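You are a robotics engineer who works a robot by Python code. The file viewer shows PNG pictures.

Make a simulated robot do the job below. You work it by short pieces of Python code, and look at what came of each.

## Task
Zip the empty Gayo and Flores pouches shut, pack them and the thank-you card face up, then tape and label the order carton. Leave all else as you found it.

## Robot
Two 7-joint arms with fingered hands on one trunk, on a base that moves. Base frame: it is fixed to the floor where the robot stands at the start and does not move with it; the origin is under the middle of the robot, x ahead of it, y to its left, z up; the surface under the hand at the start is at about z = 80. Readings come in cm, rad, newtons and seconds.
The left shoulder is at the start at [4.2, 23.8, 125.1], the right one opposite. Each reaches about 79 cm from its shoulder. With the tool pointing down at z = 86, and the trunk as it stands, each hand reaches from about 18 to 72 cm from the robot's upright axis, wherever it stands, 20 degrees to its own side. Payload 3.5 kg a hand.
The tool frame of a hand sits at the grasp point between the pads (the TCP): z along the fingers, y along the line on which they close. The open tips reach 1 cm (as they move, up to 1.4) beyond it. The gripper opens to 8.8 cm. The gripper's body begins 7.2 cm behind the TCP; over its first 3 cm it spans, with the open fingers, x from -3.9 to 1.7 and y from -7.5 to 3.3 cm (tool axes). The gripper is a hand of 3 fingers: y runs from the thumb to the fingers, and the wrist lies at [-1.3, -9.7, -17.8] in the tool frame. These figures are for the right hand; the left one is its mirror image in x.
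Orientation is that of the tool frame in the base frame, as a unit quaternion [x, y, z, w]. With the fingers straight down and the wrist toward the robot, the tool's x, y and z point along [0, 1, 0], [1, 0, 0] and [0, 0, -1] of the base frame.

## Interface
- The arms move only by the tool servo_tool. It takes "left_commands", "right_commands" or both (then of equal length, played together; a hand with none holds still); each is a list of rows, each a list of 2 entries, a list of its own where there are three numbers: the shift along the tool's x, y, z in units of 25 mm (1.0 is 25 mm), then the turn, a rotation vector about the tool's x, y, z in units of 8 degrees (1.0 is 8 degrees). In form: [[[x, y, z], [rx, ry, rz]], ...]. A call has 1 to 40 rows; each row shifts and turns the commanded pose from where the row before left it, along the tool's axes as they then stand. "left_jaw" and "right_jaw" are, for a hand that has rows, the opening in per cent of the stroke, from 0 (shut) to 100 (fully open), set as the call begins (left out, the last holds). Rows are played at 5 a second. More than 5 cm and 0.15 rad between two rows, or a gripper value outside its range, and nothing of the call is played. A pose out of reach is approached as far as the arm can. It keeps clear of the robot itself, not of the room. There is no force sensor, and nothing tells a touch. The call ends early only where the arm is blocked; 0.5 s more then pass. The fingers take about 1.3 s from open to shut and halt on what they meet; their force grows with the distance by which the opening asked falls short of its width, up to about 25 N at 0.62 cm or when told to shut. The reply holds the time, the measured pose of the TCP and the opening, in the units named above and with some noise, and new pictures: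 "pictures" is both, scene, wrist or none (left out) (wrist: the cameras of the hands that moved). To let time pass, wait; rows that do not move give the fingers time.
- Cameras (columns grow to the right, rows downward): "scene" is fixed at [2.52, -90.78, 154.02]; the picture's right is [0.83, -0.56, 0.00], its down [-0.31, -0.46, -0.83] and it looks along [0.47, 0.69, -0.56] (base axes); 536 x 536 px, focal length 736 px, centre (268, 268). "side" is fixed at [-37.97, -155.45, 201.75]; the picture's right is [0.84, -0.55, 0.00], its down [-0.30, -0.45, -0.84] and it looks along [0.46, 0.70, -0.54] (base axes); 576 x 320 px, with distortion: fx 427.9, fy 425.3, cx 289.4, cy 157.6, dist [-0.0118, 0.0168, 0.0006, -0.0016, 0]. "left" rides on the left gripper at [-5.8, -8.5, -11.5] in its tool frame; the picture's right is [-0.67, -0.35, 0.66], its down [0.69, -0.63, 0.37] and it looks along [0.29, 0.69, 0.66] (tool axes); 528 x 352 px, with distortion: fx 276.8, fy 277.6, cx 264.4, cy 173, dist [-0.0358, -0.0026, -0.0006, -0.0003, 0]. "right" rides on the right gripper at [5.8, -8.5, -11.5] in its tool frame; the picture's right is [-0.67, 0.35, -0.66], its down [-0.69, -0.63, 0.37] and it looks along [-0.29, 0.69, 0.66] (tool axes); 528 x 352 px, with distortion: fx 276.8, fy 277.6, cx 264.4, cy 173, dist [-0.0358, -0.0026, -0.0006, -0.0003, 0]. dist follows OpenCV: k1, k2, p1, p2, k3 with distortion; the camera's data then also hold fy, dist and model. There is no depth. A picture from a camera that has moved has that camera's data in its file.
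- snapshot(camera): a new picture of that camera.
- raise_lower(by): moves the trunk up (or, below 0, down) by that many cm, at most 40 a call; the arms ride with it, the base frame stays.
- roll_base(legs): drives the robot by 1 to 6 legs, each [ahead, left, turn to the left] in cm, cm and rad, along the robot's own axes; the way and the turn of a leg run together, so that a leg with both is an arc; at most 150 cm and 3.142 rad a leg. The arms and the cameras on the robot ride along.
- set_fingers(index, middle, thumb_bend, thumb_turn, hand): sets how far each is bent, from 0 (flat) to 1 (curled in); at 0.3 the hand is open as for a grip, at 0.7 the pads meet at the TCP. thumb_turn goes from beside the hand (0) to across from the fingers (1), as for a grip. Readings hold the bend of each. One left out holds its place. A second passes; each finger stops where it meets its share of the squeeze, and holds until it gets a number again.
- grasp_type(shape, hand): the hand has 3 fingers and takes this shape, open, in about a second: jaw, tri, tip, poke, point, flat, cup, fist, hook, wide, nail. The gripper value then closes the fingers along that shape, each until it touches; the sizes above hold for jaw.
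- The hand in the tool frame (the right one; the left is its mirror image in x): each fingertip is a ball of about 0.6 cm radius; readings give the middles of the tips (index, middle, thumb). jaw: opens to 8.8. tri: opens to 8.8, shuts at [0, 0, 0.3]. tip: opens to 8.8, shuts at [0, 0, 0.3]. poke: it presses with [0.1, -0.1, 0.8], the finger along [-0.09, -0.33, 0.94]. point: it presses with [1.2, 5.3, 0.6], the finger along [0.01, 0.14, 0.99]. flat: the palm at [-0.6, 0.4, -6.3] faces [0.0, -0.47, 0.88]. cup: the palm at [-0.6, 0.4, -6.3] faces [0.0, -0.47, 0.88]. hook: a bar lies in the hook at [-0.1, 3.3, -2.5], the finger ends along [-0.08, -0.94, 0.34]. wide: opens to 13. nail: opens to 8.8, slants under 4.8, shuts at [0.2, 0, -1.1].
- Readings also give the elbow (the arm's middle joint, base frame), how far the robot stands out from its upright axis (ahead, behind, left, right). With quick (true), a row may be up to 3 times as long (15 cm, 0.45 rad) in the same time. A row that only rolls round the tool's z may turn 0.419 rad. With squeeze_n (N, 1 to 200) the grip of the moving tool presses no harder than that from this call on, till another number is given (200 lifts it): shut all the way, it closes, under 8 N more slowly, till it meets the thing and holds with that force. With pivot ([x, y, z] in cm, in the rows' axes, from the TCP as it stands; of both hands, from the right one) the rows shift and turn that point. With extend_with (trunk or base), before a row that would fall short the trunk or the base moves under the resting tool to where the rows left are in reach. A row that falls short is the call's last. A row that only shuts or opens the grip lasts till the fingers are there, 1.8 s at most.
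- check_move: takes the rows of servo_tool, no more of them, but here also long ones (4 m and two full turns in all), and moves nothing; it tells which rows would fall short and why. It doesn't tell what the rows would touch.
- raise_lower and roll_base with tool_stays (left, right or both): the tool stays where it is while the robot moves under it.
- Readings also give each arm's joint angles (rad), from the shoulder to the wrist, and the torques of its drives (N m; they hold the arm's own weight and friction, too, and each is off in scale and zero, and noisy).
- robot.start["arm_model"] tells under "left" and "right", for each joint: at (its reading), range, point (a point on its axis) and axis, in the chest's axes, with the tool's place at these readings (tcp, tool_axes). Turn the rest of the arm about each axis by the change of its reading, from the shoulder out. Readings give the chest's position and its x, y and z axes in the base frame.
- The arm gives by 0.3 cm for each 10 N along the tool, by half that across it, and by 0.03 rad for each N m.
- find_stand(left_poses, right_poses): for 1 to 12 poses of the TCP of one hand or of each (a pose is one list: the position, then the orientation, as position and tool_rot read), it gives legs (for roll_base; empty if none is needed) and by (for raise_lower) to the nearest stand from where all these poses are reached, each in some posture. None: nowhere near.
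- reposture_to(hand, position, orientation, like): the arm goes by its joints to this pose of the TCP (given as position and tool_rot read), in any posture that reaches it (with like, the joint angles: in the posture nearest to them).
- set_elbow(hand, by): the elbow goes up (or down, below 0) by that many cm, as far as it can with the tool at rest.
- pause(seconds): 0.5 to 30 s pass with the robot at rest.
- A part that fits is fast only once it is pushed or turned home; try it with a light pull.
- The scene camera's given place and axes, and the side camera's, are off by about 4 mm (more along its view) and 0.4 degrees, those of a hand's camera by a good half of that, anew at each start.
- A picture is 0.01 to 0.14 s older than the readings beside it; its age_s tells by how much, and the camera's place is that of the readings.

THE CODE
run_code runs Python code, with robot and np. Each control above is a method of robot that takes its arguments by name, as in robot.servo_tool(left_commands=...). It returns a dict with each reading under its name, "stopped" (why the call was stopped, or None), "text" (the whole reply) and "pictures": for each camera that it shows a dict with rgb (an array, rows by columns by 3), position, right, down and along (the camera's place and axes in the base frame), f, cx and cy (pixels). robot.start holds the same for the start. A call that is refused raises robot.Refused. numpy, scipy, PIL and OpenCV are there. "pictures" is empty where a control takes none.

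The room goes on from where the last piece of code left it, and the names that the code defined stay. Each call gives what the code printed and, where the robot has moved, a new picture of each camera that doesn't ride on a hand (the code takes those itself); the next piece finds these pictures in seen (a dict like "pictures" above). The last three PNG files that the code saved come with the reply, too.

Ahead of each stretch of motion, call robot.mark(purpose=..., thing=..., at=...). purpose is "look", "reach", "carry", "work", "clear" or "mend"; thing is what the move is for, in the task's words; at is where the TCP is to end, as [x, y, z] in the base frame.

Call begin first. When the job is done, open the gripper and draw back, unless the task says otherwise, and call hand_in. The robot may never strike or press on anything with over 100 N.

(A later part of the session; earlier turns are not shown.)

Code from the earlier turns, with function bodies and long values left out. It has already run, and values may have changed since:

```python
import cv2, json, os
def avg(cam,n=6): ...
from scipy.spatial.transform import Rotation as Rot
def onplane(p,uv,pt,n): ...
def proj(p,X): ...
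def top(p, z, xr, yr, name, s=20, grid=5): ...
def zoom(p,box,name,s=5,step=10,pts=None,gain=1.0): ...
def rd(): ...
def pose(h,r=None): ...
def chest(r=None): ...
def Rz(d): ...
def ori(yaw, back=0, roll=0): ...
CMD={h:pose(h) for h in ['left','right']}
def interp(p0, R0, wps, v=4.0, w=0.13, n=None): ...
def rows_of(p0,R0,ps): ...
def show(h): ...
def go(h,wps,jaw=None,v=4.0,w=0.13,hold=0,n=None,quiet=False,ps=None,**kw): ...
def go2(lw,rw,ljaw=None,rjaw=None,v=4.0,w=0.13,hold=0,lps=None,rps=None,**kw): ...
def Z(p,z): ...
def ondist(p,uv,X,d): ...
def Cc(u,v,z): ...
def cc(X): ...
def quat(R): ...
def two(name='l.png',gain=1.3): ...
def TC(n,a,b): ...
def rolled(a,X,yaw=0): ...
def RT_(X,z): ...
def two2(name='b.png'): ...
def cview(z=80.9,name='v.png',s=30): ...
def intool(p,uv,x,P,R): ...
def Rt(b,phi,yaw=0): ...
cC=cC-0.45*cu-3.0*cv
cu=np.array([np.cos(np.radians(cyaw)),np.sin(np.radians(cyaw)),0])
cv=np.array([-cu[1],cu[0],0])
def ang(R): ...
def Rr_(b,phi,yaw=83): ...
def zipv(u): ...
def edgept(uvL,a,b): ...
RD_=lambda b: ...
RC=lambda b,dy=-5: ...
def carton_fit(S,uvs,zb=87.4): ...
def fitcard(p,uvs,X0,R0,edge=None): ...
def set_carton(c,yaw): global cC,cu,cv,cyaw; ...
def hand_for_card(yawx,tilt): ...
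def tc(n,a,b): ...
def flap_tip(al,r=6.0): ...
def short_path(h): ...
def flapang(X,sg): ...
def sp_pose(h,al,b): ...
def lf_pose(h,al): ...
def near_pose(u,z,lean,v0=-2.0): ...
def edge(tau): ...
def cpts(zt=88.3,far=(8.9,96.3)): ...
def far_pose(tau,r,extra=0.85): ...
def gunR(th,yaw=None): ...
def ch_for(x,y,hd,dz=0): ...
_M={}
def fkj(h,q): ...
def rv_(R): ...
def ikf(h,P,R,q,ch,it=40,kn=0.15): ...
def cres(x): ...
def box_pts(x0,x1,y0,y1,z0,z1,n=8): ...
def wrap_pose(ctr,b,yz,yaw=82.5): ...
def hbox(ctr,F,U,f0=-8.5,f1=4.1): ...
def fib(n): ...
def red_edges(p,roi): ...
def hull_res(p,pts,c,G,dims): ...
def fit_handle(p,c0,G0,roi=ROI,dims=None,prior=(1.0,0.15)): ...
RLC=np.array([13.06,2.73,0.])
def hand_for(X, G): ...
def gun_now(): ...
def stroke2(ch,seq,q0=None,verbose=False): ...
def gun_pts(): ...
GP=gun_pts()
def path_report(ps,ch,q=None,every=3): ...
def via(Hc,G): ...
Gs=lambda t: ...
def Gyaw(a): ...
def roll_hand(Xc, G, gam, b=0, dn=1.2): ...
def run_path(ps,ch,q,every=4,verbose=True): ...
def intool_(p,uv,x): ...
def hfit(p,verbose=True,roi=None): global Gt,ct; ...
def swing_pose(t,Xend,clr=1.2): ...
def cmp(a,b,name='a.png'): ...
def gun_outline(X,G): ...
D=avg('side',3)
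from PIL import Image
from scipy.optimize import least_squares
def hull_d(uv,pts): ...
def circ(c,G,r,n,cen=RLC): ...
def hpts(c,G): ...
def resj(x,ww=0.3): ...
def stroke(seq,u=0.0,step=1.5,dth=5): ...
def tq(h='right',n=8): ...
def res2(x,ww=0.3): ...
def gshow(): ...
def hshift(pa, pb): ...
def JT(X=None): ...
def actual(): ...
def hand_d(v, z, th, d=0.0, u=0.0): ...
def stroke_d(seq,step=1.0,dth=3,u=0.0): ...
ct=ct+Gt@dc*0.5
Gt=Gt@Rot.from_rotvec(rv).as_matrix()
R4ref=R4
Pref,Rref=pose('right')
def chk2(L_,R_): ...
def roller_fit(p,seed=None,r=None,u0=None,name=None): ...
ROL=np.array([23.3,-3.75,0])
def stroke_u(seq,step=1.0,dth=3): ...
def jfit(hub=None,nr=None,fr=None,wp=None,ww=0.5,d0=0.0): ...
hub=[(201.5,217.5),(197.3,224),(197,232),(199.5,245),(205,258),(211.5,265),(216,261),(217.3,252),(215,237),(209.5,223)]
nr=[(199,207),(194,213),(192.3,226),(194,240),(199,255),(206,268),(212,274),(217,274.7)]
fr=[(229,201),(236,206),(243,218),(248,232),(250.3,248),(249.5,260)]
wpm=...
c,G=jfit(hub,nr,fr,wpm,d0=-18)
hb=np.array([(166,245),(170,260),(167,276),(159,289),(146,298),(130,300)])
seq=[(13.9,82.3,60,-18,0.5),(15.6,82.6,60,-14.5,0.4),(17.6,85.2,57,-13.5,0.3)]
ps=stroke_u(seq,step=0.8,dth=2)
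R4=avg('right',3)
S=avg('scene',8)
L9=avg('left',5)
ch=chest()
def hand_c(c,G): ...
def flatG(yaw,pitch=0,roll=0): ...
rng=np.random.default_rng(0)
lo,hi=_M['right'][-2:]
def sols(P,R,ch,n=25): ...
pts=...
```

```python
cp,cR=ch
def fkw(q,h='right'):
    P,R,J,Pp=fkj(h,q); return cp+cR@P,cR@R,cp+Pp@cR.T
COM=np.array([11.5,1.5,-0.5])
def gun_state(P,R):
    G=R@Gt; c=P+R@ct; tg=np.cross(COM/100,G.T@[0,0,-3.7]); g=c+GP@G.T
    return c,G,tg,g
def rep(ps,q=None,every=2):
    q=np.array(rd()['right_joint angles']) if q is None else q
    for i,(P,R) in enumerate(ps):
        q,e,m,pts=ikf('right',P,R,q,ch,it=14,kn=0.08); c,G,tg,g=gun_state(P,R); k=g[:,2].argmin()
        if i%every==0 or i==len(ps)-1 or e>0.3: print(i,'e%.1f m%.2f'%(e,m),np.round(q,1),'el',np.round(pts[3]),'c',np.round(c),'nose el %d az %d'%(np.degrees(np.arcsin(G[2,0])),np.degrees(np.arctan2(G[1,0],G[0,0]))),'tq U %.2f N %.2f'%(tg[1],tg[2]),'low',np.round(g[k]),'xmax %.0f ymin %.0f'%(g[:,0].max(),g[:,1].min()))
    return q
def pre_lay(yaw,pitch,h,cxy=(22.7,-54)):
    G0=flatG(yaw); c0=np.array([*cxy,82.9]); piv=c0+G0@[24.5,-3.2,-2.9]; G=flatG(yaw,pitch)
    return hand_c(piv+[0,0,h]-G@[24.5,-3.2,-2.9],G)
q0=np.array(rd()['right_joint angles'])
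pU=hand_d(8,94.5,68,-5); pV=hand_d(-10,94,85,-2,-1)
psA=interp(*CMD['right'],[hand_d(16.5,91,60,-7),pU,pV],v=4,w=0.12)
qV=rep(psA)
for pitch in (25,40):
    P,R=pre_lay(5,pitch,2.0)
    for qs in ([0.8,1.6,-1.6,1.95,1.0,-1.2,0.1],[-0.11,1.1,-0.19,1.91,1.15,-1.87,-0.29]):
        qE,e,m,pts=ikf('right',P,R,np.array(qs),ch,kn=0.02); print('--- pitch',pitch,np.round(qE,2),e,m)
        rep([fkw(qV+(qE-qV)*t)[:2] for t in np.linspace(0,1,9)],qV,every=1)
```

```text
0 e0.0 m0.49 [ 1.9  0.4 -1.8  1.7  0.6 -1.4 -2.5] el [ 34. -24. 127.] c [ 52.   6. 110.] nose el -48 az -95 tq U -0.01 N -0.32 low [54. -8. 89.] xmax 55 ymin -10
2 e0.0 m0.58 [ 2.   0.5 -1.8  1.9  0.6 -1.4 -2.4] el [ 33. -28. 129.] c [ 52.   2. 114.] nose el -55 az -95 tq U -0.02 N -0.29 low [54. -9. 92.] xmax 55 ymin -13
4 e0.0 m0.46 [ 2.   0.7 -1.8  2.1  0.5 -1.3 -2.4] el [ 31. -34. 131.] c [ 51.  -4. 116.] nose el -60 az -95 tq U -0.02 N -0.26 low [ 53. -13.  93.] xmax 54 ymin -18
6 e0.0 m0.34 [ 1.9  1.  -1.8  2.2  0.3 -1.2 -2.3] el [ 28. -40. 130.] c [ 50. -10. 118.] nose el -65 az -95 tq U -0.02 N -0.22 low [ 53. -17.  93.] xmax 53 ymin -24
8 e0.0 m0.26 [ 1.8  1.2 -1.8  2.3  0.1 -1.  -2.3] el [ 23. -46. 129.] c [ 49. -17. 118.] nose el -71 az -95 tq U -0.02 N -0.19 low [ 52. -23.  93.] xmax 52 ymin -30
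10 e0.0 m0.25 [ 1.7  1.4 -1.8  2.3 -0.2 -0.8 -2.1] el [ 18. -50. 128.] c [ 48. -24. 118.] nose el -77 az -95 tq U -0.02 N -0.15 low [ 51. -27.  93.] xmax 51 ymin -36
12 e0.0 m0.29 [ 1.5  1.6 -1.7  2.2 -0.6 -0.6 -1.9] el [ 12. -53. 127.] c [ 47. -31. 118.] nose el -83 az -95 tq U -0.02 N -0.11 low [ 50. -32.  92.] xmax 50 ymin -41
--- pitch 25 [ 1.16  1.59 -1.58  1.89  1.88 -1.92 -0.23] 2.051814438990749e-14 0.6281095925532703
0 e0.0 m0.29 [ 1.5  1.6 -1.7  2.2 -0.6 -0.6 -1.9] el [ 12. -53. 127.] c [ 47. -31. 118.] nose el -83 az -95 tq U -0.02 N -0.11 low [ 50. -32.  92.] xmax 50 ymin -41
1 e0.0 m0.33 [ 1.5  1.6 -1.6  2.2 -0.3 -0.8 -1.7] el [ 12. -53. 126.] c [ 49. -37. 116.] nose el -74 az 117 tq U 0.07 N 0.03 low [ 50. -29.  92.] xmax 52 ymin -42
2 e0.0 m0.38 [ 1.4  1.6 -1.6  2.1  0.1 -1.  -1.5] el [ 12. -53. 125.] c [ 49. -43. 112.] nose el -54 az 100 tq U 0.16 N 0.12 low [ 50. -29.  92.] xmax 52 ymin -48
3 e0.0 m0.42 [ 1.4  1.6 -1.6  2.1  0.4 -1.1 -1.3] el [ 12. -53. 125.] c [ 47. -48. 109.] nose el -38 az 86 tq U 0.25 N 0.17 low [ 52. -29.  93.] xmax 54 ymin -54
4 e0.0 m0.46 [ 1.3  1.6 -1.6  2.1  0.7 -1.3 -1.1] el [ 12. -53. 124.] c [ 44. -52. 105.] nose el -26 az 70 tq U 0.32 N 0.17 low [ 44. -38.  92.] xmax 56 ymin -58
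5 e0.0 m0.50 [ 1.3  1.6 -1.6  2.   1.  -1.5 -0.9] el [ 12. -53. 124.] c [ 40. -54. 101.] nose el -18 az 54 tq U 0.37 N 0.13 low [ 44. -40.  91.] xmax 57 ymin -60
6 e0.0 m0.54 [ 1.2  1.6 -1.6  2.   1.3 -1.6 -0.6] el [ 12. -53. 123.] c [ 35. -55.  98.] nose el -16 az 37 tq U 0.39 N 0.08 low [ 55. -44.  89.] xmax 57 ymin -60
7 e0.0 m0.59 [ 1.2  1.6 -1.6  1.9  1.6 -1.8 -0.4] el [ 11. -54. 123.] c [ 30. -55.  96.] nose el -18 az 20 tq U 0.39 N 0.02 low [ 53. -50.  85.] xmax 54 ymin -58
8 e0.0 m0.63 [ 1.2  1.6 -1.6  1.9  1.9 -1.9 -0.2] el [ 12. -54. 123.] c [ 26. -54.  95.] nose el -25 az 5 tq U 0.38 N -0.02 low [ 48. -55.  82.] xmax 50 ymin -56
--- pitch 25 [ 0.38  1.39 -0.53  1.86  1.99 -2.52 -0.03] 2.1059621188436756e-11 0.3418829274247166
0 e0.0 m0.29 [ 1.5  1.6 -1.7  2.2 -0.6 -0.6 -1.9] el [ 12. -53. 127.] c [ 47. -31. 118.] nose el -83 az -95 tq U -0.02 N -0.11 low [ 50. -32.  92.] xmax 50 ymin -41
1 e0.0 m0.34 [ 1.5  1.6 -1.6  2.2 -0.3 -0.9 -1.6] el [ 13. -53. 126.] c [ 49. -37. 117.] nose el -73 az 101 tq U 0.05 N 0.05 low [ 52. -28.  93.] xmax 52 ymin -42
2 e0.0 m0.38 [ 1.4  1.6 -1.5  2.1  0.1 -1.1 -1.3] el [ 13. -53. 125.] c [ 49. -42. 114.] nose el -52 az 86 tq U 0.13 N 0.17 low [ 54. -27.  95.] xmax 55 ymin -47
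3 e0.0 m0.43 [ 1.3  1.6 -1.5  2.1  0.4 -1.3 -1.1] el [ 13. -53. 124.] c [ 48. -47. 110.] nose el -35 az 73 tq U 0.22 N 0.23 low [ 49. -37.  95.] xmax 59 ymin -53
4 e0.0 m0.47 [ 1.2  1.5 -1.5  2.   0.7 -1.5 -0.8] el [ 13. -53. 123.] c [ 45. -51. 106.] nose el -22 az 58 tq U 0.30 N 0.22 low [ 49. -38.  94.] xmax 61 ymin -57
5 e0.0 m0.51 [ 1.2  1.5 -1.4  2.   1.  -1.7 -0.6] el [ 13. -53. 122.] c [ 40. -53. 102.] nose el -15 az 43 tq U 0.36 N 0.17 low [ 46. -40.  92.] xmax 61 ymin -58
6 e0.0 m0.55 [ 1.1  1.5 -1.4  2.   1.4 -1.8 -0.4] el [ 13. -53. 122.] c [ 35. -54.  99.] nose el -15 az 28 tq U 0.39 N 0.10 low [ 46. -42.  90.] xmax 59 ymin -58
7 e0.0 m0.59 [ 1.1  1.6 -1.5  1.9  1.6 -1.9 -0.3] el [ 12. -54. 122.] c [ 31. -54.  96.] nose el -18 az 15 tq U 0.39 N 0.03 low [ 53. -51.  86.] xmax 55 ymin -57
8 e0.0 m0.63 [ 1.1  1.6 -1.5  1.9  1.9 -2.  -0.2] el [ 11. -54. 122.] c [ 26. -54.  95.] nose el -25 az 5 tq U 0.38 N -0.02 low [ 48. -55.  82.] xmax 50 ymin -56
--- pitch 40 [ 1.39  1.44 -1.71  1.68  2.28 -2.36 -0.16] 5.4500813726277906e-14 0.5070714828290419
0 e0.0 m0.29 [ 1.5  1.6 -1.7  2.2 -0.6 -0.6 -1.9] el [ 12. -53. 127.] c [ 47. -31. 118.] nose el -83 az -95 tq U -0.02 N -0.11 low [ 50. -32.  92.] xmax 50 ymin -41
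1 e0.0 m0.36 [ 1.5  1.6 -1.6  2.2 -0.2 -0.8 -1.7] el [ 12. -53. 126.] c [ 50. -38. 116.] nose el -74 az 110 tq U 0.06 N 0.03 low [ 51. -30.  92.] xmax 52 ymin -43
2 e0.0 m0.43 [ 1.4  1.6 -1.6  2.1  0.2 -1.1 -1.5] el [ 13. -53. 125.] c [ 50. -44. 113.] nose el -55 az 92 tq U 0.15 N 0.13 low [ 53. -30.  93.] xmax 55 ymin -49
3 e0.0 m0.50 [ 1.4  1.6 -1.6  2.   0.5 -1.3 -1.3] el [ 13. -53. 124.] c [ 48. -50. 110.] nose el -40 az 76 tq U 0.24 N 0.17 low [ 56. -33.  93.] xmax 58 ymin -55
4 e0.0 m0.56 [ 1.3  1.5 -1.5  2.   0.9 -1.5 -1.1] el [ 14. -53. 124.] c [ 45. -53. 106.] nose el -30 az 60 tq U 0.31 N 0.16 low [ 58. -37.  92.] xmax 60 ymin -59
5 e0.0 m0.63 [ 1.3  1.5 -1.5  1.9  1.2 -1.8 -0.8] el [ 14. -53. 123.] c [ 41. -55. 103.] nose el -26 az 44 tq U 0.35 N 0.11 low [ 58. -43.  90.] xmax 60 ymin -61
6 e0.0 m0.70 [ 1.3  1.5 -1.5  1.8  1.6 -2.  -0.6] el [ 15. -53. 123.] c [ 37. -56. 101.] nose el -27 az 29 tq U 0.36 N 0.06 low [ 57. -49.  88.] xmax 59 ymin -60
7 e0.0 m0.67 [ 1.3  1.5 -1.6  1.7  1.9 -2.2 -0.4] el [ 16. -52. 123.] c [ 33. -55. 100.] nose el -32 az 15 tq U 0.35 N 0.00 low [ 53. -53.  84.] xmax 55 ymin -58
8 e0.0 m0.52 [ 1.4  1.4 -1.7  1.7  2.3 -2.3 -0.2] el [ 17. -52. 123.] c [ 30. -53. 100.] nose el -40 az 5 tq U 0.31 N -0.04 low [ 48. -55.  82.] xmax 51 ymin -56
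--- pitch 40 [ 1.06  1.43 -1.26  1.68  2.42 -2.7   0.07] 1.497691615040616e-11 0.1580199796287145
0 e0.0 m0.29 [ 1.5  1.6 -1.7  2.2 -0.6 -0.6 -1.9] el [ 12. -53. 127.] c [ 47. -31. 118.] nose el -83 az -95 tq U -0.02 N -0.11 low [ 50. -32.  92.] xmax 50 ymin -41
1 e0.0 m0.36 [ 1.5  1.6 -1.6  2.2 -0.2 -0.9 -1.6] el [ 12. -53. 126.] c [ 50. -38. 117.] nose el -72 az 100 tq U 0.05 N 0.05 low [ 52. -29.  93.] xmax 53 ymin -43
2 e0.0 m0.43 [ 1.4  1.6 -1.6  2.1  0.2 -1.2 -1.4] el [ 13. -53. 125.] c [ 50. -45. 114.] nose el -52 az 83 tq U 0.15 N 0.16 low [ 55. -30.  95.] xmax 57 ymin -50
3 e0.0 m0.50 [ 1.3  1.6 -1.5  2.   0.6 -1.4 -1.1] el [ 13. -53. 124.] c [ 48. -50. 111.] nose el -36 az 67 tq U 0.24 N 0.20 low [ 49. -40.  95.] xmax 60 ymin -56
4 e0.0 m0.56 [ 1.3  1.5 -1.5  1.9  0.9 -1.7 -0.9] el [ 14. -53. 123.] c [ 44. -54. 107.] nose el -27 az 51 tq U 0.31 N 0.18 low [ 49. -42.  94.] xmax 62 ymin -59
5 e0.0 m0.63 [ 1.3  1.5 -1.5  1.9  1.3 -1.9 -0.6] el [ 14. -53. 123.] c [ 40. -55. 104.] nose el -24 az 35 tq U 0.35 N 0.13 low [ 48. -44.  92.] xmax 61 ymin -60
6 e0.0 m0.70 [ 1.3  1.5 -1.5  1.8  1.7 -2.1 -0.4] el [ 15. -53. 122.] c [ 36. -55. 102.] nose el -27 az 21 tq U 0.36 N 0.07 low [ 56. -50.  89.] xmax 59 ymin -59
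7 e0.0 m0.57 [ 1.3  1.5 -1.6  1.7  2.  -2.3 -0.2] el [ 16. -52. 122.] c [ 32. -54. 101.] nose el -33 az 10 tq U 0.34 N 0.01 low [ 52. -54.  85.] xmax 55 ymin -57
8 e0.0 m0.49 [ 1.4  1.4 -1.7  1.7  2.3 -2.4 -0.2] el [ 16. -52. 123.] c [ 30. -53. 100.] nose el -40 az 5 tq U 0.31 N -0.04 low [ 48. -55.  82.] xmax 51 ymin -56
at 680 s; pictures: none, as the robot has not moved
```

```python
P,R=pre_lay(3,35,2.0)
qE,e,m,pts=ikf('right',P,R,np.array([1.39,1.44,-1.71,1.68,2.28,-2.36,-0.16]),ch,kn=0.02)
keys=[]
for t,nose,low,extra in ((0.0,(48,-35.5),91.5,0),(0.13,(47,-38),88.5,3),(0.27,(46,-41),86,8),(0.42,(45.5,-44),84.5,12),(0.58,(46,-47.5),83.8,13),(0.78,(46.5,-52),83.3,9)):
    P_,R_,_=fkw(qV+(qE-qV)*t); G=R_@Gt; F=G[:,0]; ax=np.cross([0,0,1.],F); ax/=np.linalg.norm(ax)
    G=Rot.from_rotvec(ax*np.radians(extra)).as_matrix()@G
    c=np.array([*nose,0])-G@ROL; c[2]=low-(GP@G.T)[:,2].min(); keys.append(hand_c(c,G))
keys.append((P,R))
psA=interp(*CMD['right'],[hand_d(16.5,91,60,-7),hand_d(8,94.5,68,-5),hand_d(-6,94.2,82,-2,-1)]+keys,v=3.5,w=0.11)
print(len(psA)); qL=rep(psA,every=2)
for part in (psA[:40],): print(robot.check_move(right_commands=rows_of(*CMD['right'],psA[1::2]+[psA[-1]]))['text'].split('\n')[0][:300])
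psB=[pre_lay(3,p_,0) for p_ in np.linspace(35,0,8)]; rep(psB,qL,every=2)
```

```text
47
0 e0.0 m0.47 [ 1.9  0.3 -1.8  1.7  0.7 -1.4 -2.5] el [ 34. -23. 127.] c [ 52.   6. 109.] nose el -46 az -95 tq U -0.01 N -0.33 low [54. -8. 88.] xmax 55 ymin -10
2 e0.0 m0.55 [ 2.   0.4 -1.8  1.8  0.6 -1.4 -2.5] el [ 34. -25. 129.] c [ 52.   5. 113.] nose el -53 az -95 tq U -0.01 N -0.30 low [54. -7. 91.] xmax 55 ymin -11
4 e0.0 m0.53 [ 2.   0.6 -1.8  2.   0.5 -1.3 -2.4] el [ 32. -31. 130.] c [ 51.  -1. 115.] nose el -58 az -95 tq U -0.02 N -0.27 low [ 53. -11.  92.] xmax 54 ymin -16
6 e0.0 m0.40 [ 2.   0.8 -1.8  2.1  0.4 -1.3 -2.3] el [ 30. -37. 131.] c [ 51.  -7. 118.] nose el -63 az -95 tq U -0.02 N -0.24 low [ 53. -14.  94.] xmax 54 ymin -21
8 e0.0 m0.30 [ 1.9  1.1 -1.8  2.2  0.2 -1.2 -2.3] el [ 26. -43. 130.] c [ 50. -13. 118.] nose el -68 az -95 tq U -0.02 N -0.21 low [ 52. -20.  93.] xmax 53 ymin -26
10 e0.0 m0.24 [ 1.8  1.3 -1.8  2.3 -0.  -1.  -2.2] el [ 21. -48. 129.] c [ 49. -20. 118.] nose el -74 az -95 tq U -0.02 N -0.17 low [ 51. -24.  93.] xmax 52 ymin -32
12 e0.0 m0.24 [ 1.7  1.5 -1.8  2.3 -0.3 -0.8 -2.1] el [ 16. -51. 127.] c [ 48. -26. 118.] nose el -80 az -95 tq U -0.02 N -0.13 low [ 51. -28.  93.] xmax 51 ymin -37
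14 e0.0 m0.34 [ 1.5  1.6 -1.7  2.2 -0.7 -0.6 -1.8] el [ 12. -53. 126.] c [ 48. -33. 117.] nose el -81 az -95 tq U -0.02 N -0.11 low [ 45. -33.  92.] xmax 51 ymin -43
16 e0.0 m0.42 [ 1.4  1.7 -1.6  2.1 -0.9 -0.6 -1.5] el [  9. -53. 126.] c [ 48. -38. 116.] nose el -86 az -122 tq U -0.01 N -0.08 low [ 50. -37.  91.] xmax 51 ymin -48
18 e0.0 m0.46 [ 1.3  1.7 -1.6  2.1 -0.8 -0.6 -1.4] el [  9. -54. 125.] c [ 48. -43. 114.] nose el -83 az 129 tq U 0.02 N -0.03 low [ 50. -38.  89.] xmax 51 ymin -50
20 e0.0 m0.51 [ 1.2  1.7 -1.6  2.  -0.7 -0.7 -1.3] el [  8. -54. 125.] c [ 48. -47. 113.] nose el -76 az 111 tq U 0.05 N 0.02 low [ 49. -39.  89.] xmax 50 ymin -52
22 e0.0 m0.51 [ 1.2  1.8 -1.6  2.  -0.6 -0.8 -1.3] el [  7. -54. 125.] c [ 46. -50. 110.] nose el -69 az 101 tq U 0.08 N 0.06 low [ 48. -40.  87.] xmax 49 ymin -54
24 e0.0 m0.52 [ 1.1  1.8 -1.6  2.  -0.4 -0.9 -1.2] el [  7. -54. 125.] c [ 44. -53. 108.] nose el -63 az 94 tq U 0.12 N 0.09 low [ 48. -42.  86.] xmax 49 ymin -58
26 e0.0 m0.51 [ 1.1  1.8 -1.6  2.  -0.3 -1.  -1.2] el [  6. -54. 125.] c [ 42. -56. 107.] nose el -57 az 87 tq U 0.15 N 0.11 low [ 47. -43.  86.] xmax 48 ymin -61
28 e0.0 m0.49 [ 1.   1.8 -1.6  2.  -0.1 -1.1 -1.1] el [  6. -54. 125.] c [ 40. -58. 105.] nose el -52 az 80 tq U 0.18 N 0.12 low [ 46. -44.  85.] xmax 48 ymin -63
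30 e0.0 m0.48 [ 1.   1.8 -1.6  2.   0.1 -1.2 -1.1] el [  6. -54. 125.] c [ 38. -60. 103.] nose el -47 az 73 tq U 0.22 N 0.13 low [ 46. -46.  85.] xmax 47 ymin -65
32 e0.0 m0.44 [ 1.   1.8 -1.5  2.1  0.4 -1.3 -1. ] el [  6. -54. 125.] c [ 35. -60. 102.] nose el -43 az 65 tq U 0.25 N 0.13 low [ 45. -46.  84.] xmax 47 ymin -65
34 e0.0 m0.43 [ 1.   1.8 -1.5  2.1  0.6 -1.5 -1. ] el [  6. -54. 124.] c [ 33. -61. 101.] nose el -39 az 56 tq U 0.28 N 0.11 low [ 45. -47.  84.] xmax 47 ymin -66
36 e0.0 m0.43 [ 1.   1.8 -1.5  2.1  0.9 -1.6 -0.9] el [  7. -54. 124.] c [ 31. -60. 100.] nose el -36 az 48 tq U 0.30 N 0.10 low [ 45. -48.  84.] xmax 48 ymin -65
38 e0.0 m0.44 [ 1.   1.7 -1.5  2.1  1.2 -1.8 -0.7] el [  8. -54. 123.] c [ 29. -59. 100.] nose el -35 az 39 tq U 0.32 N 0.07 low [ 46. -49.  84.] xmax 48 ymin -64
40 e0.0 m0.47 [ 1.   1.7 -1.4  2.   1.4 -2.  -0.6] el [  8. -54. 123.] c [ 28. -58.  99.] nose el -33 az 31 tq U 0.33 N 0.05 low [ 46. -51.  84.] xmax 49 ymin -62
42 e0.0 m0.54 [ 1.1  1.6 -1.4  2.   1.7 -2.1 -0.4] el [ 10. -54. 123.] c [ 27. -57.  99.] nose el -33 az 22 tq U 0.34 N 0.02 low [ 47. -53.  83.] xmax 50 ymin -60
44 e0.0 m0.64 [ 1.2  1.6 -1.5  1.9  1.9 -2.2 -0.3] el [ 12. -53. 122.] c [ 28. -55.  99.] nose el -33 az 12 tq U 0.34 N -0.01 low [ 48. -54.  83.] xmax 51 ymin -57
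46 e0.0 m0.58 [ 1.2  1.5 -1.5  1.7  2.2 -2.3 -0.1] el [ 14. -53. 122.] c [ 29. -54.  98.] nose el -35 az 2 tq U 0.34 N -0.03 low [ 48. -56.  82.] xmax 51 ymin -57
every row is in reach
0 e0.0 m0.64 [ 1.2  1.5 -1.5  1.7  2.1 -2.2 -0.2] el [ 15. -53. 121.] c [ 29. -54.  96.] nose el -35 az 2 tq U 0.34 N -0.03 low [ 48. -56.  80.] xmax 51 ymin -57
2 e0.0 m0.68 [ 1.   1.6 -1.5  1.8  1.9 -1.9 -0.2] el [ 12. -54. 120.] c [ 26. -54.  93.] nose el -25 az 2 tq U 0.38 N -0.02 low [ 48. -56.  80.] xmax 50 ymin -57
4 e0.0 m0.60 [ 0.9  1.6 -1.4  1.9  1.6 -1.6 -0.2] el [  9. -54. 120.] c [ 24. -54.  89.] nose el -15 az 2 tq U 0.41 N -0.01 low [ 48. -56.  80.] xmax 49 ymin -57
6 e0.0 m0.58 [ 0.8  1.6 -1.4  1.9  1.3 -1.4 -0.1] el [  8. -54. 119.] c [ 23. -54.  85.] nose el -5 az 2 tq U 0.42 N -0.00 low [ 48. -56.  80.] xmax 48 ymin -57
7 e0.0 m0.59 [ 0.7  1.6 -1.4  1.9  1.2 -1.2 -0.1] el [  8. -54. 118.] c [ 23. -54.  83.] nose el 0 az 2 tq U 0.43 N -0.00 low [ 41. -50.  80.] xmax 48 ymin -57
at 680 s; pictures: scene, side
```

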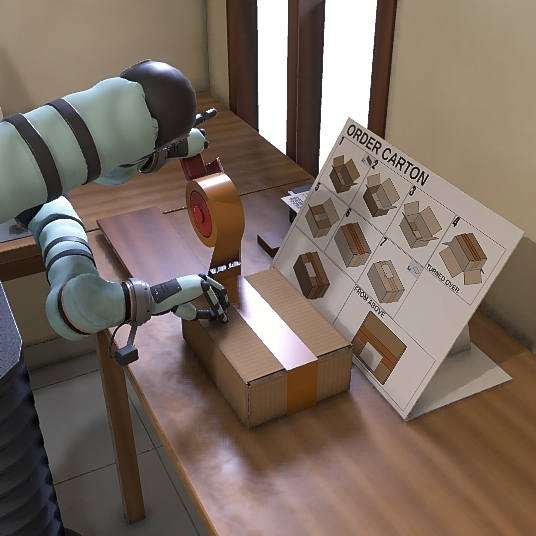

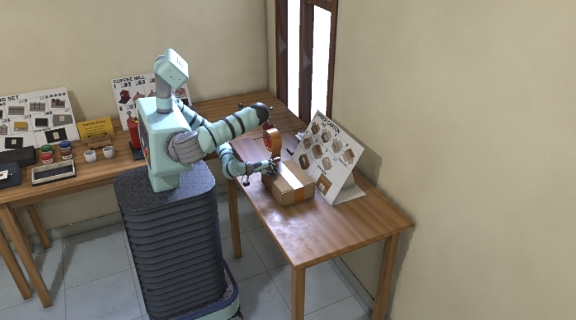

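```python
Pl0,Rl0=CMD['left']
pl1=(Pl0+[-3,0,2.2],Rl0); pl2=(Cc(-9,10,94),ori(-30,-38)); pl3=(Cc(-1.5,17.5,91.5),ori(-80,-35))
lp=interp(Pl0,Rl0,[(Pl0+[-0.3,0,1.5],Rl0)],n=1)+interp(Pl0+[-0.3,0,1.5],Rl0,[pl1],n=2)+[pl1]*7+interp(*pl1,[pl2,pl3],v=2.2,w=0.09)
rp=psA[:31]; n=max(len(lp),len(rp)); lp+= [lp[-1]]*(n-len(lp)); print(len(lp),len(rp),chk2(lp,rp+[rp[-1]]*(n-len(rp))))
q,e,m,pts=ikf('left',*pl3,np.array(rd()['left_joint angles']),ch); print(np.round(q,2),e,m,np.round(pts[3]),np.round(pts[5]))
```

```text
31 31 ['every row is in reach']
[ 0.88  0.91 -1.06  1.73 -1.05  0.4   1.9 ] 3.3363232685936906e-09 0.7831459618448218 [ 32.  39. 106.] [ 48.  16. 101.]
at 680 s; pictures: scene, side
```

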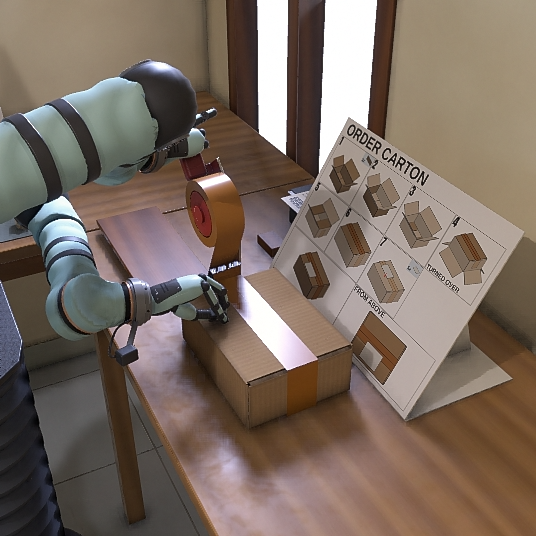

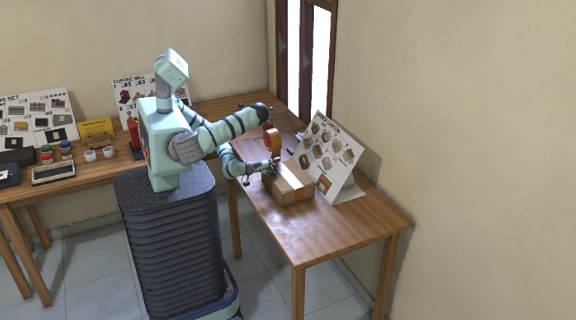

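```python
robot.mark(purpose='carry',thing='tape gun',at=list(map(float,psA[-1][0])))
r=go2(None,None,lps=lp,rps=rp)
R4=avg('right',3); S=avg('scene',5); L9=avg('left',5); D=avg('side',3)
Image.fromarray((255*(L9['rgb']/255.)**(1/1.3)).astype(np.uint8)).resize((1056,704),Image.LANCZOS).save('a.png')
cmp(R4ref,R4,'b.png'); zoom(S,(160,230,400,450),'c.png',s=4,gain=1.3)
```

```text
left t 687.1 pos [49.97 -2.12 91.85] err [0.12 0.26 0.35] rot err deg [-0.17  0.07  0.19] w 0.02 bend [0.74, 0.71, 0.74, 1.0] tips [[-0.33, -0.62, -0.02], [0.94, 0.27, 0.38], [0.1, 0.6, -0.22]] 
  q [0.887, 0.929, -1.063, 1.747, -1.016, 0.389, 1.885] tq [10.98, 6.57, 5.49, 2.2, 0.09, -0.09, 0.09] elbow [32.38, 39.55, 106.55] stopped None
right t 687.1 pos [ 42.96 -61.56 103.62] err [ 0.15 -0.03  0.01] rot err deg [-0.92 -0.13 -0.19] w 5.11 bend [0.93, 0.95, 0.73, 0.12] tips [[0.32, -1.22, -3.88], [-1.11, -0.74, -4.18], [4.15, 4.19, -3.62]] 
  q [1.173, 1.792, -1.735, 2.042, 0.133, -1.203, -1.068] tq [7.01, 5.08, 8.1, 0.01, -0.78, -0.58, 0.09] elbow [6.2, -53.85, 125.2] stopped None
at 687 s; pictures: scene, side, a.png, b.png, c.png
```

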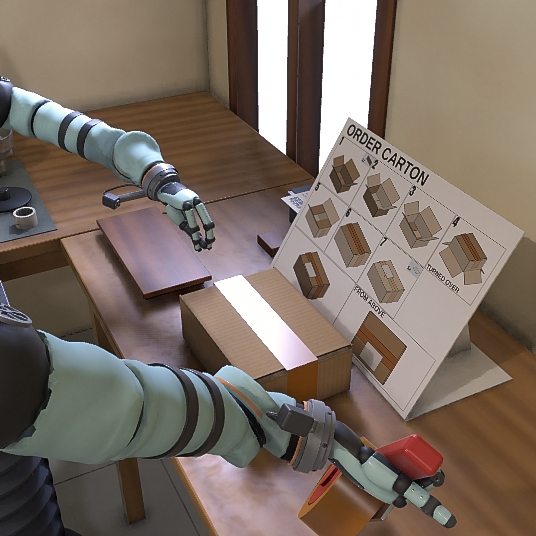

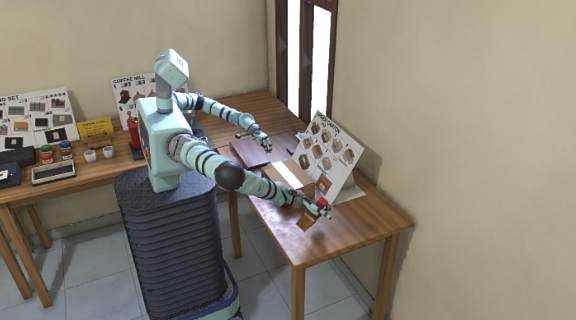

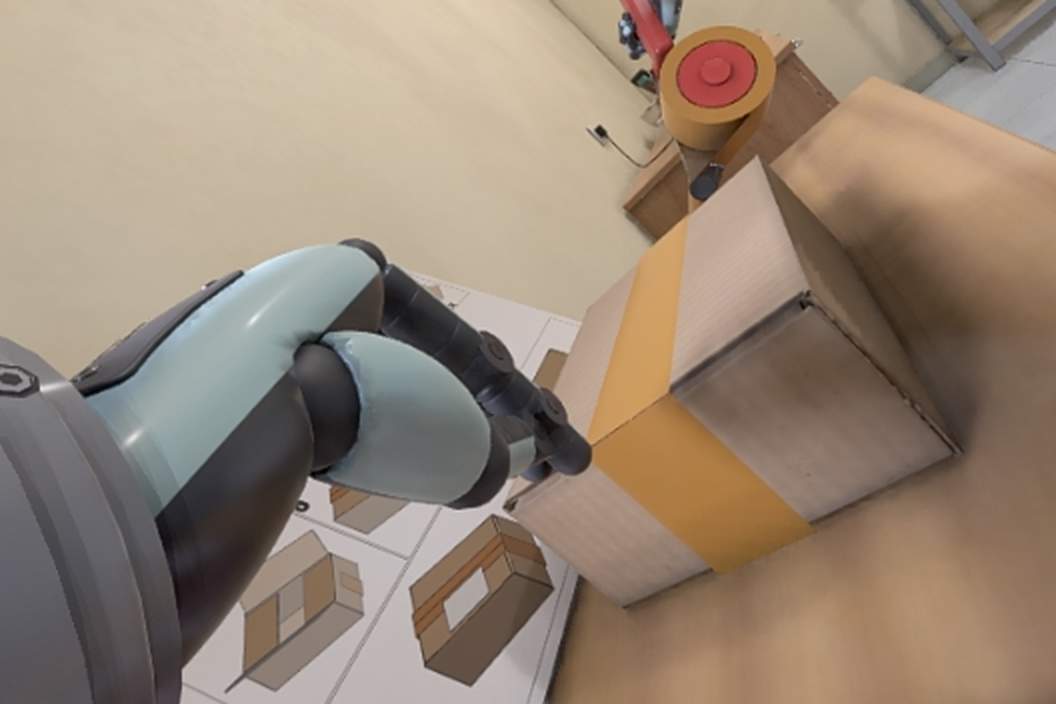

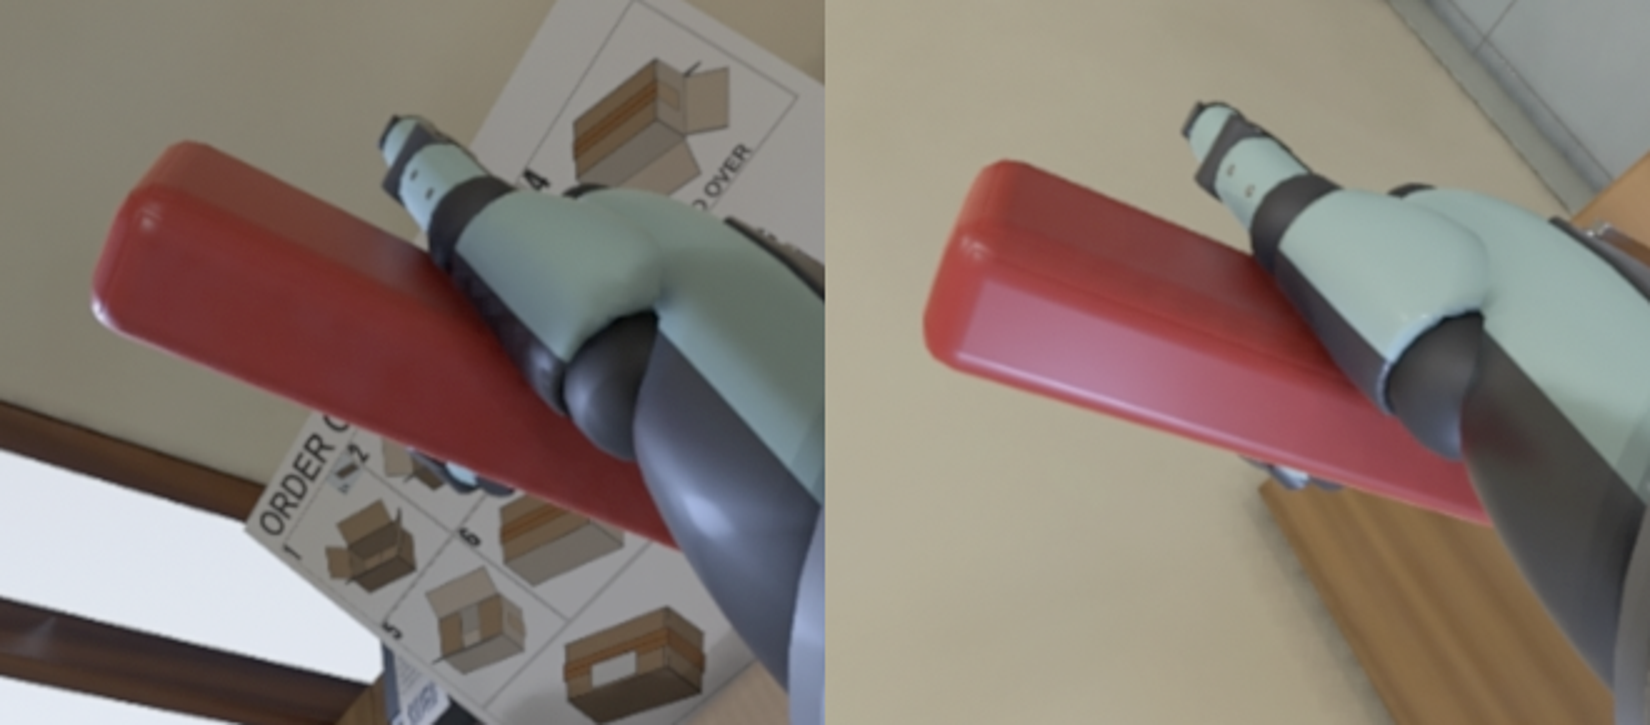

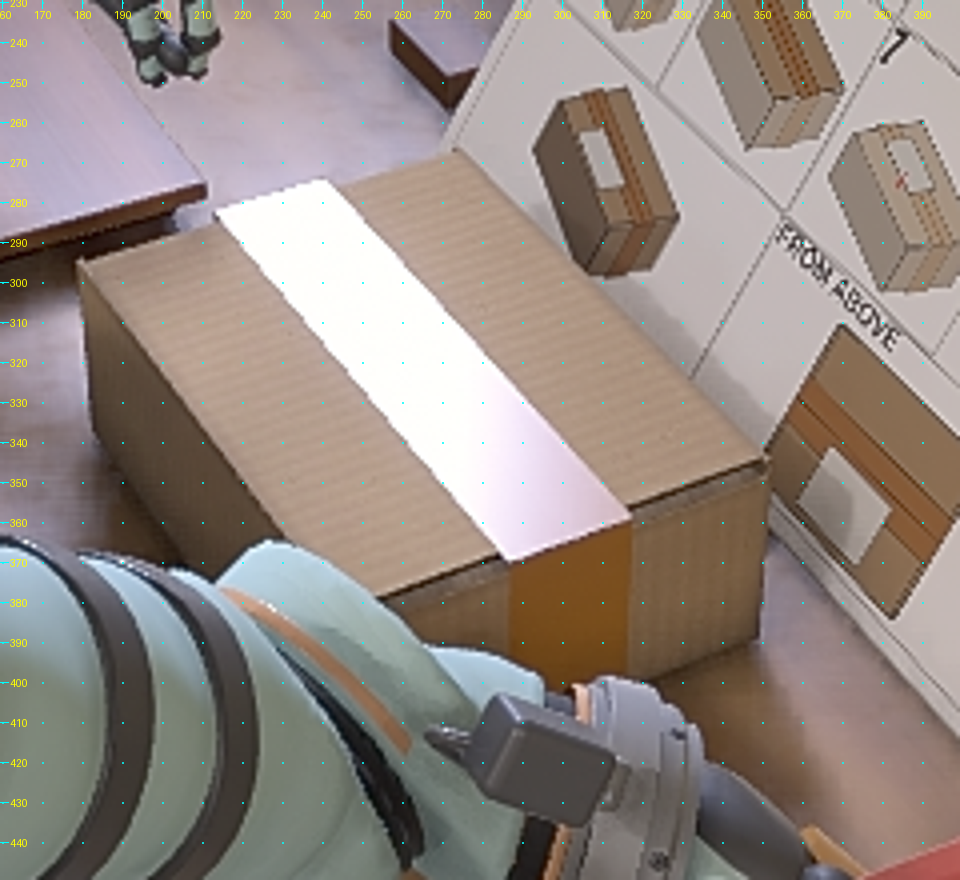

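```python
L9=avg('left',10); LW=L9
zoom(L9,(270,170,430,300),'a.png',s=7,gain=1.0)
# wall plane view with stretched contrast
us=np.arange(-5,5,0.02); zs=np.arange(89.2,79.3,-0.02); U_,Z_=np.meshgrid(us,zs)
X=cC+U_.reshape(-1,1)*cu+11.6*cv+Z_.reshape(-1,1)*[0,0,1]; uv=proj(L9,X).astype(np.float32)
im=cv2.remap(L9['rgb'].astype(np.float32),uv[:,0].reshape(U_.shape),uv[:,1].reshape(U_.shape),cv2.INTER_CUBIC)
m_=im[100:400,180:320].mean((0,1)); im2=np.clip((im-m_)*6+128,0,255)
Image.fromarray(np.hstack([np.clip(im,0,255),im2]).astype(np.uint8)).save('b.png')
dc,dG=hshift(R4ref,R4)
```

```text
roller shift F,U,N [ 0.13  0.61 -2.15] rot deg [-2.9  6.   1.3] rms 0.30
at 687 s; pictures: a.png, b.png
```

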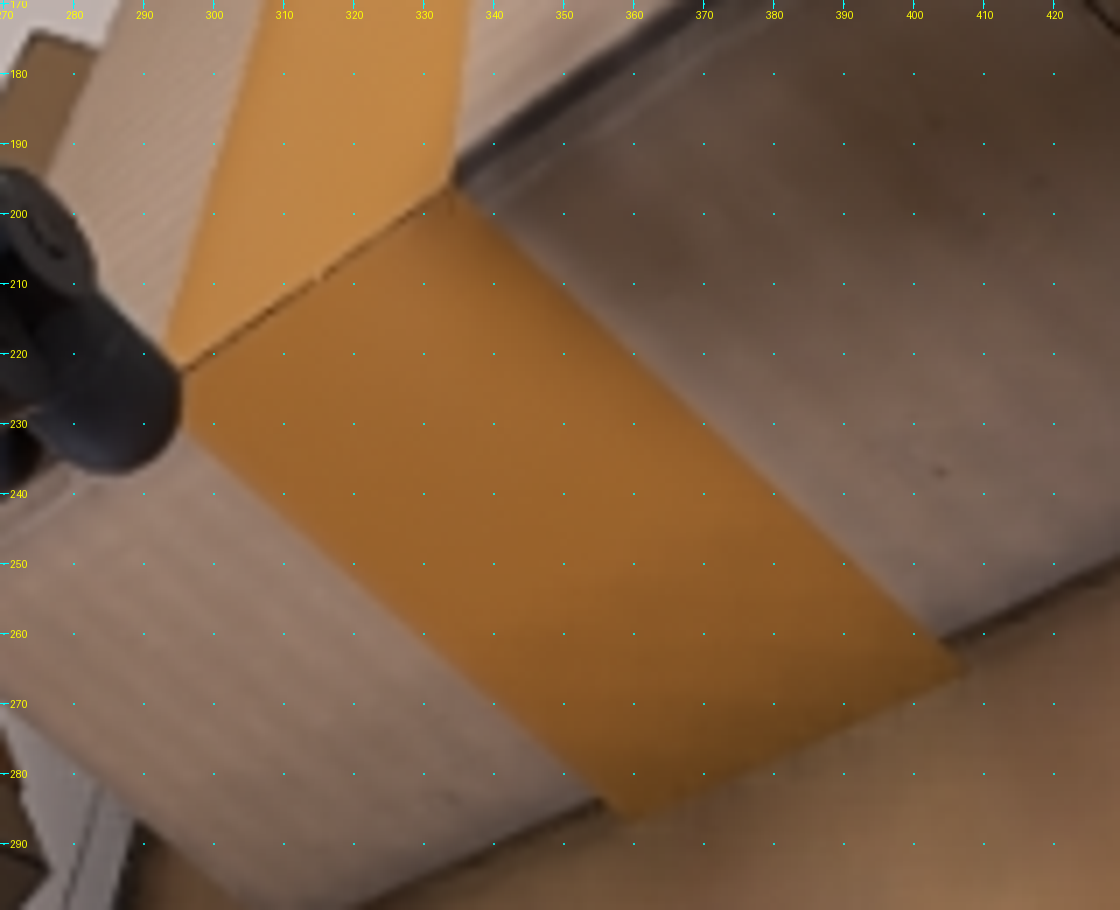

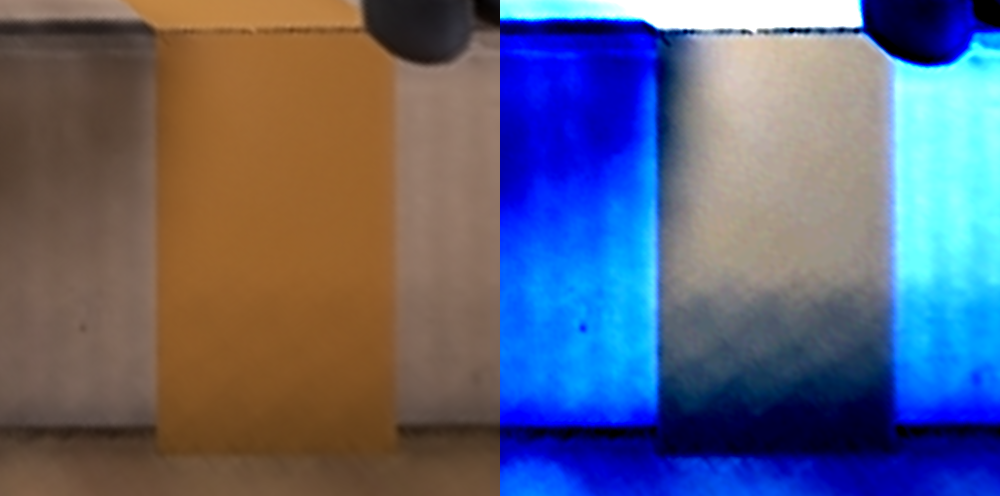

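```python
def reseat(p):
    global ct,Gt,R4ref,Pref,Rref
    dc,dG=hshift(R4ref,p); ct=ct+Gt@dc; Gt=Gt@dG; R4ref=p; Pref,Rref=pose('right')
Gt_old,ct_old=Gt.copy(),ct.copy()
reseat(R4)
# keep the planned gun poses, recompute the hand poses, blending in the new seat
rest=psA[31:]; ps=[]
for i,(P_,R_) in enumerate(rest):
    P2,R2=hand_c(P_+R_@ct_old,R_@Gt_old); a=min(1,(i+1)/8)
    ps.append((P_+(P2-P_)*a+[0,0,0.8*a],R_@Rot.from_rotvec(a*Rot.from_matrix(R_.T@R2).as_rotvec()).as_matrix()))
rep(ps,every=3); print(robot.check_move(right_commands=rows_of(*CMD['right'],ps))['text'].split('\n')[0][:300])
r=go('right',None,ps=ps)
R4=avg('right',3); S=avg('scene',4); D=avg('side',4); cmp(R4ref,R4,'a.png'); hshift(R4ref,R4)
zoom(D,(250,150,400,300),'b.png',s=7,gain=1.2)
```

```text
roller shift F,U,N [ 0.13  0.61 -2.15] rot deg [-2.9  6.   1.3] rms 0.30
0 e0.0 m0.46 [ 1.2  1.8 -1.7  2.1  0.3 -1.2 -1.1] el [  6. -54. 125.] c [ 36. -60. 103.] nose el -50 az 65 tq U 0.20 N 0.13 low [ 46. -47.  83.] xmax 47 ymin -65
3 e0.0 m0.43 [ 1.2  1.8 -1.7  2.1  0.7 -1.4 -1. ] el [  6. -54. 125.] c [ 33. -60. 101.] nose el -42 az 55 tq U 0.26 N 0.12 low [ 45. -48.  84.] xmax 47 ymin -66
6 e0.0 m0.43 [ 1.2  1.8 -1.6  2.1  1.1 -1.6 -0.8] el [  6. -54. 125.] c [ 30. -59. 100.] nose el -36 az 43 tq U 0.31 N 0.09 low [ 46. -49.  84.] xmax 48 ymin -64
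9 e0.0 m0.46 [ 1.2  1.8 -1.6  2.1  1.4 -1.8 -0.6] el [  7. -54. 125.] c [ 28. -58. 100.] nose el -33 az 31 tq U 0.33 N 0.05 low [ 46. -51.  84.] xmax 49 ymin -62
12 e0.0 m0.58 [ 1.2  1.7 -1.6  1.9  1.8 -2.  -0.4] el [ 10. -54. 124.] c [ 28. -56. 100.] nose el -33 az 17 tq U 0.34 N 0.01 low [ 47. -53.  84.] xmax 50 ymin -59
15 e0.0 m0.72 [ 1.3  1.6 -1.6  1.8  2.1 -2.1 -0.2] el [ 13. -53. 123.] c [ 29. -54.  99.] nose el -35 az 2 tq U 0.34 N -0.03 low [ 48. -56.  83.] xmax 51 ymin -57
every row is in reach
right t 691.0 pos [ 26.79 -58.17  96.6 ] err [0.02 0.09 0.  ] rot err deg [ 0.2   0.27 -0.35] w 5.14 bend [0.93, 0.95, 0.73, 0.12] tips [[0.31, -1.15, -3.93], [-0.96, -0.75, -4.23], [4.15, 4.19, -3.62]] 
  q [1.395, 1.571, -1.714, 1.785, 2.147, -2.091, -0.215] tq [8.52, 3.63, 7.89, -0.74, -0.02, -0.42, 0.09] elbow [12.94, -53.2, 124.38] stopped None
roller shift F,U,N [ 0.1   0.05 -0.04] rot deg [-4.9  1.   0.1] rms 3.40
at 691 s; pictures: scene, side, a.png, b.png
```

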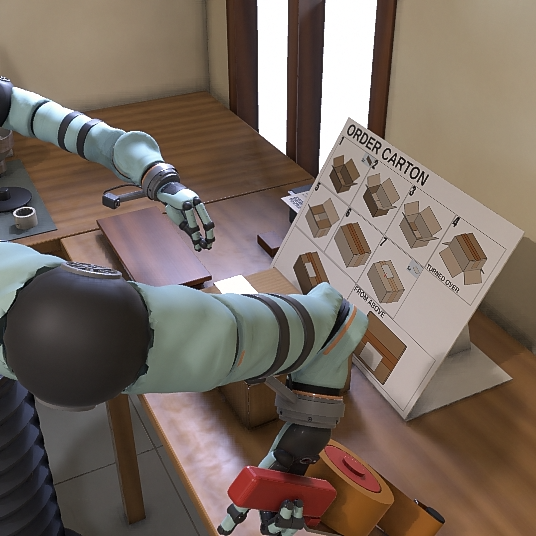

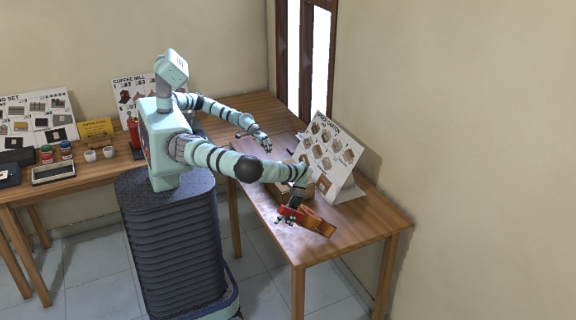

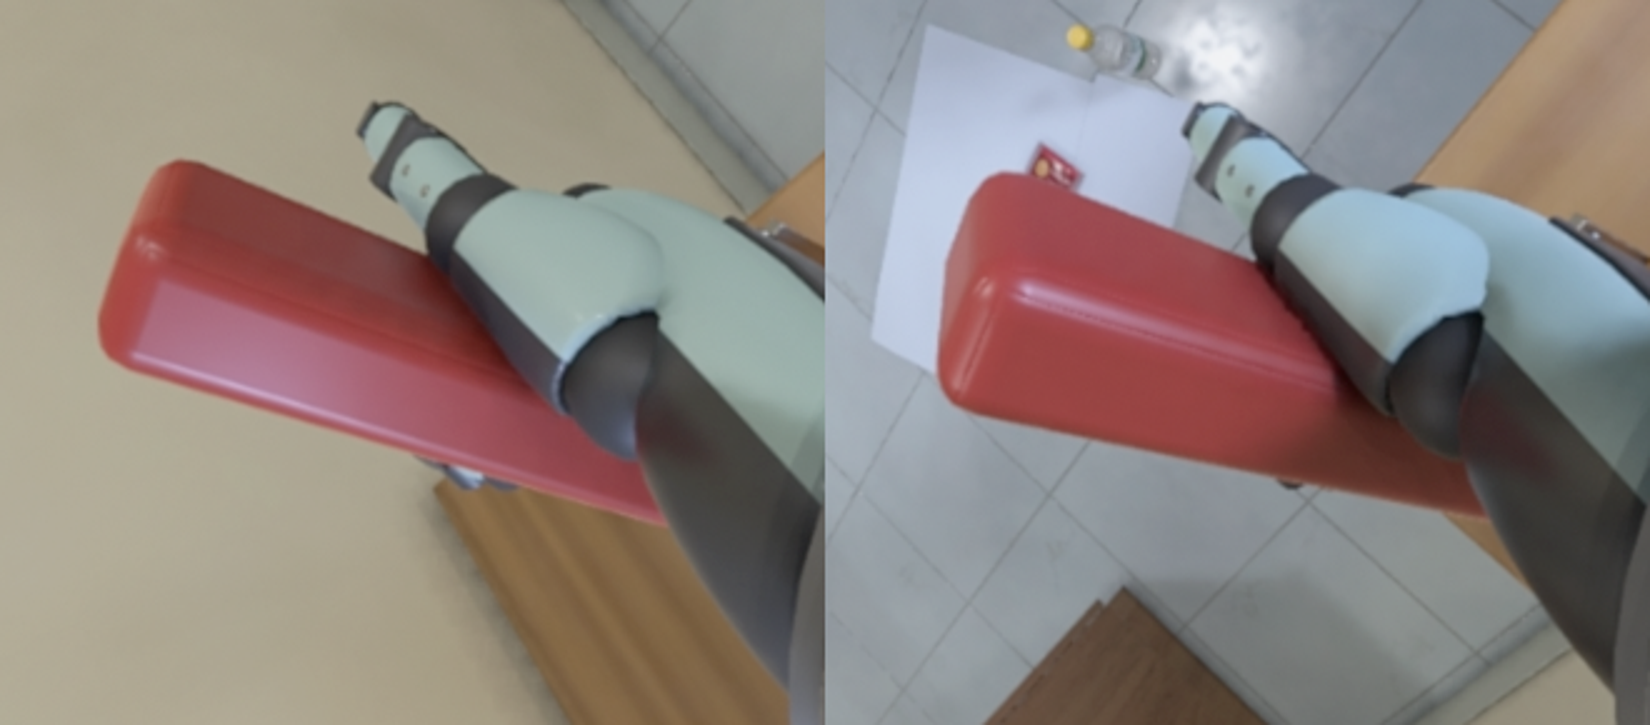

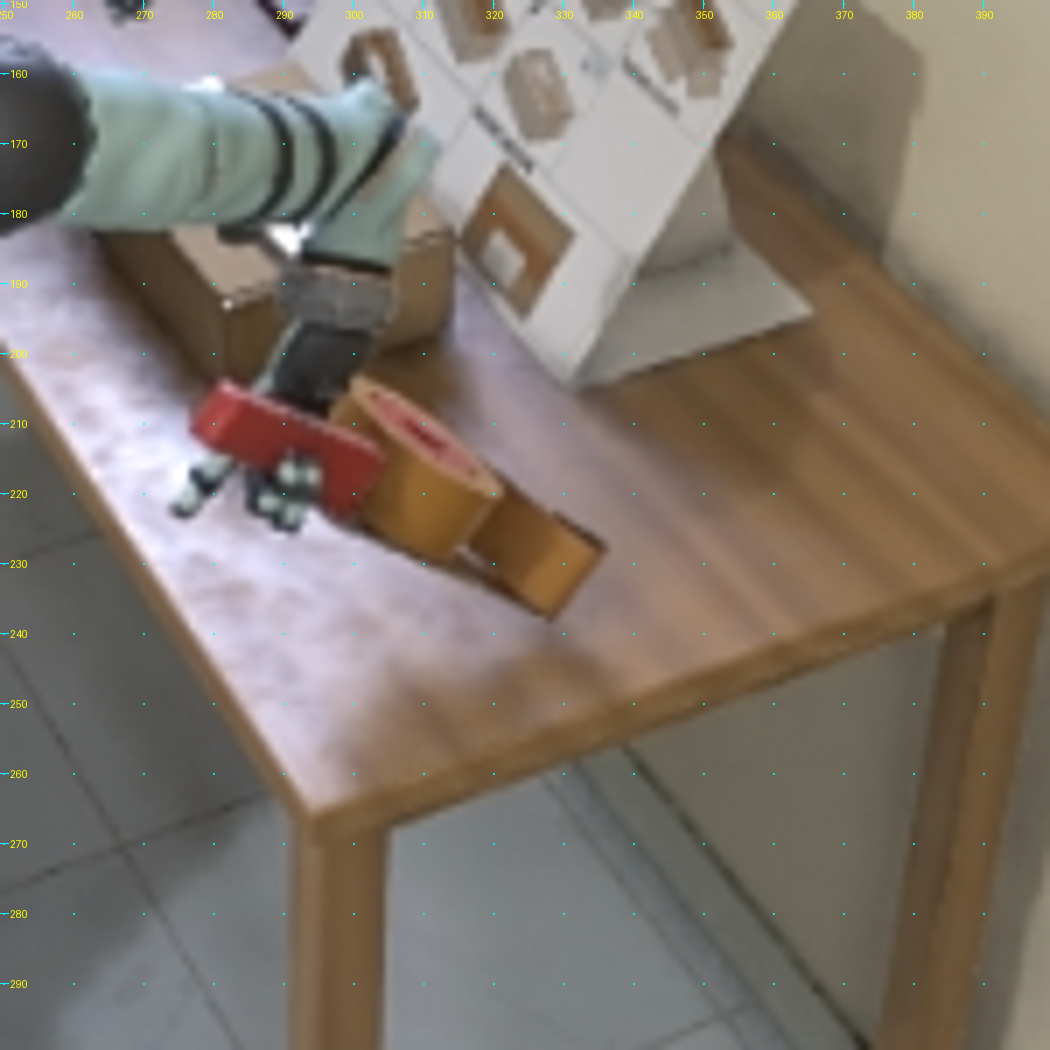

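```python
S=avg('scene',6)
zoom(S,(210,410,460,536),'a.png',s=6,gain=1.3)
zoom(R4,(130,80,400,290),'b.png',s=4,gain=1.2)
```

```text
at 691 s; pictures: a.png, b.png
```

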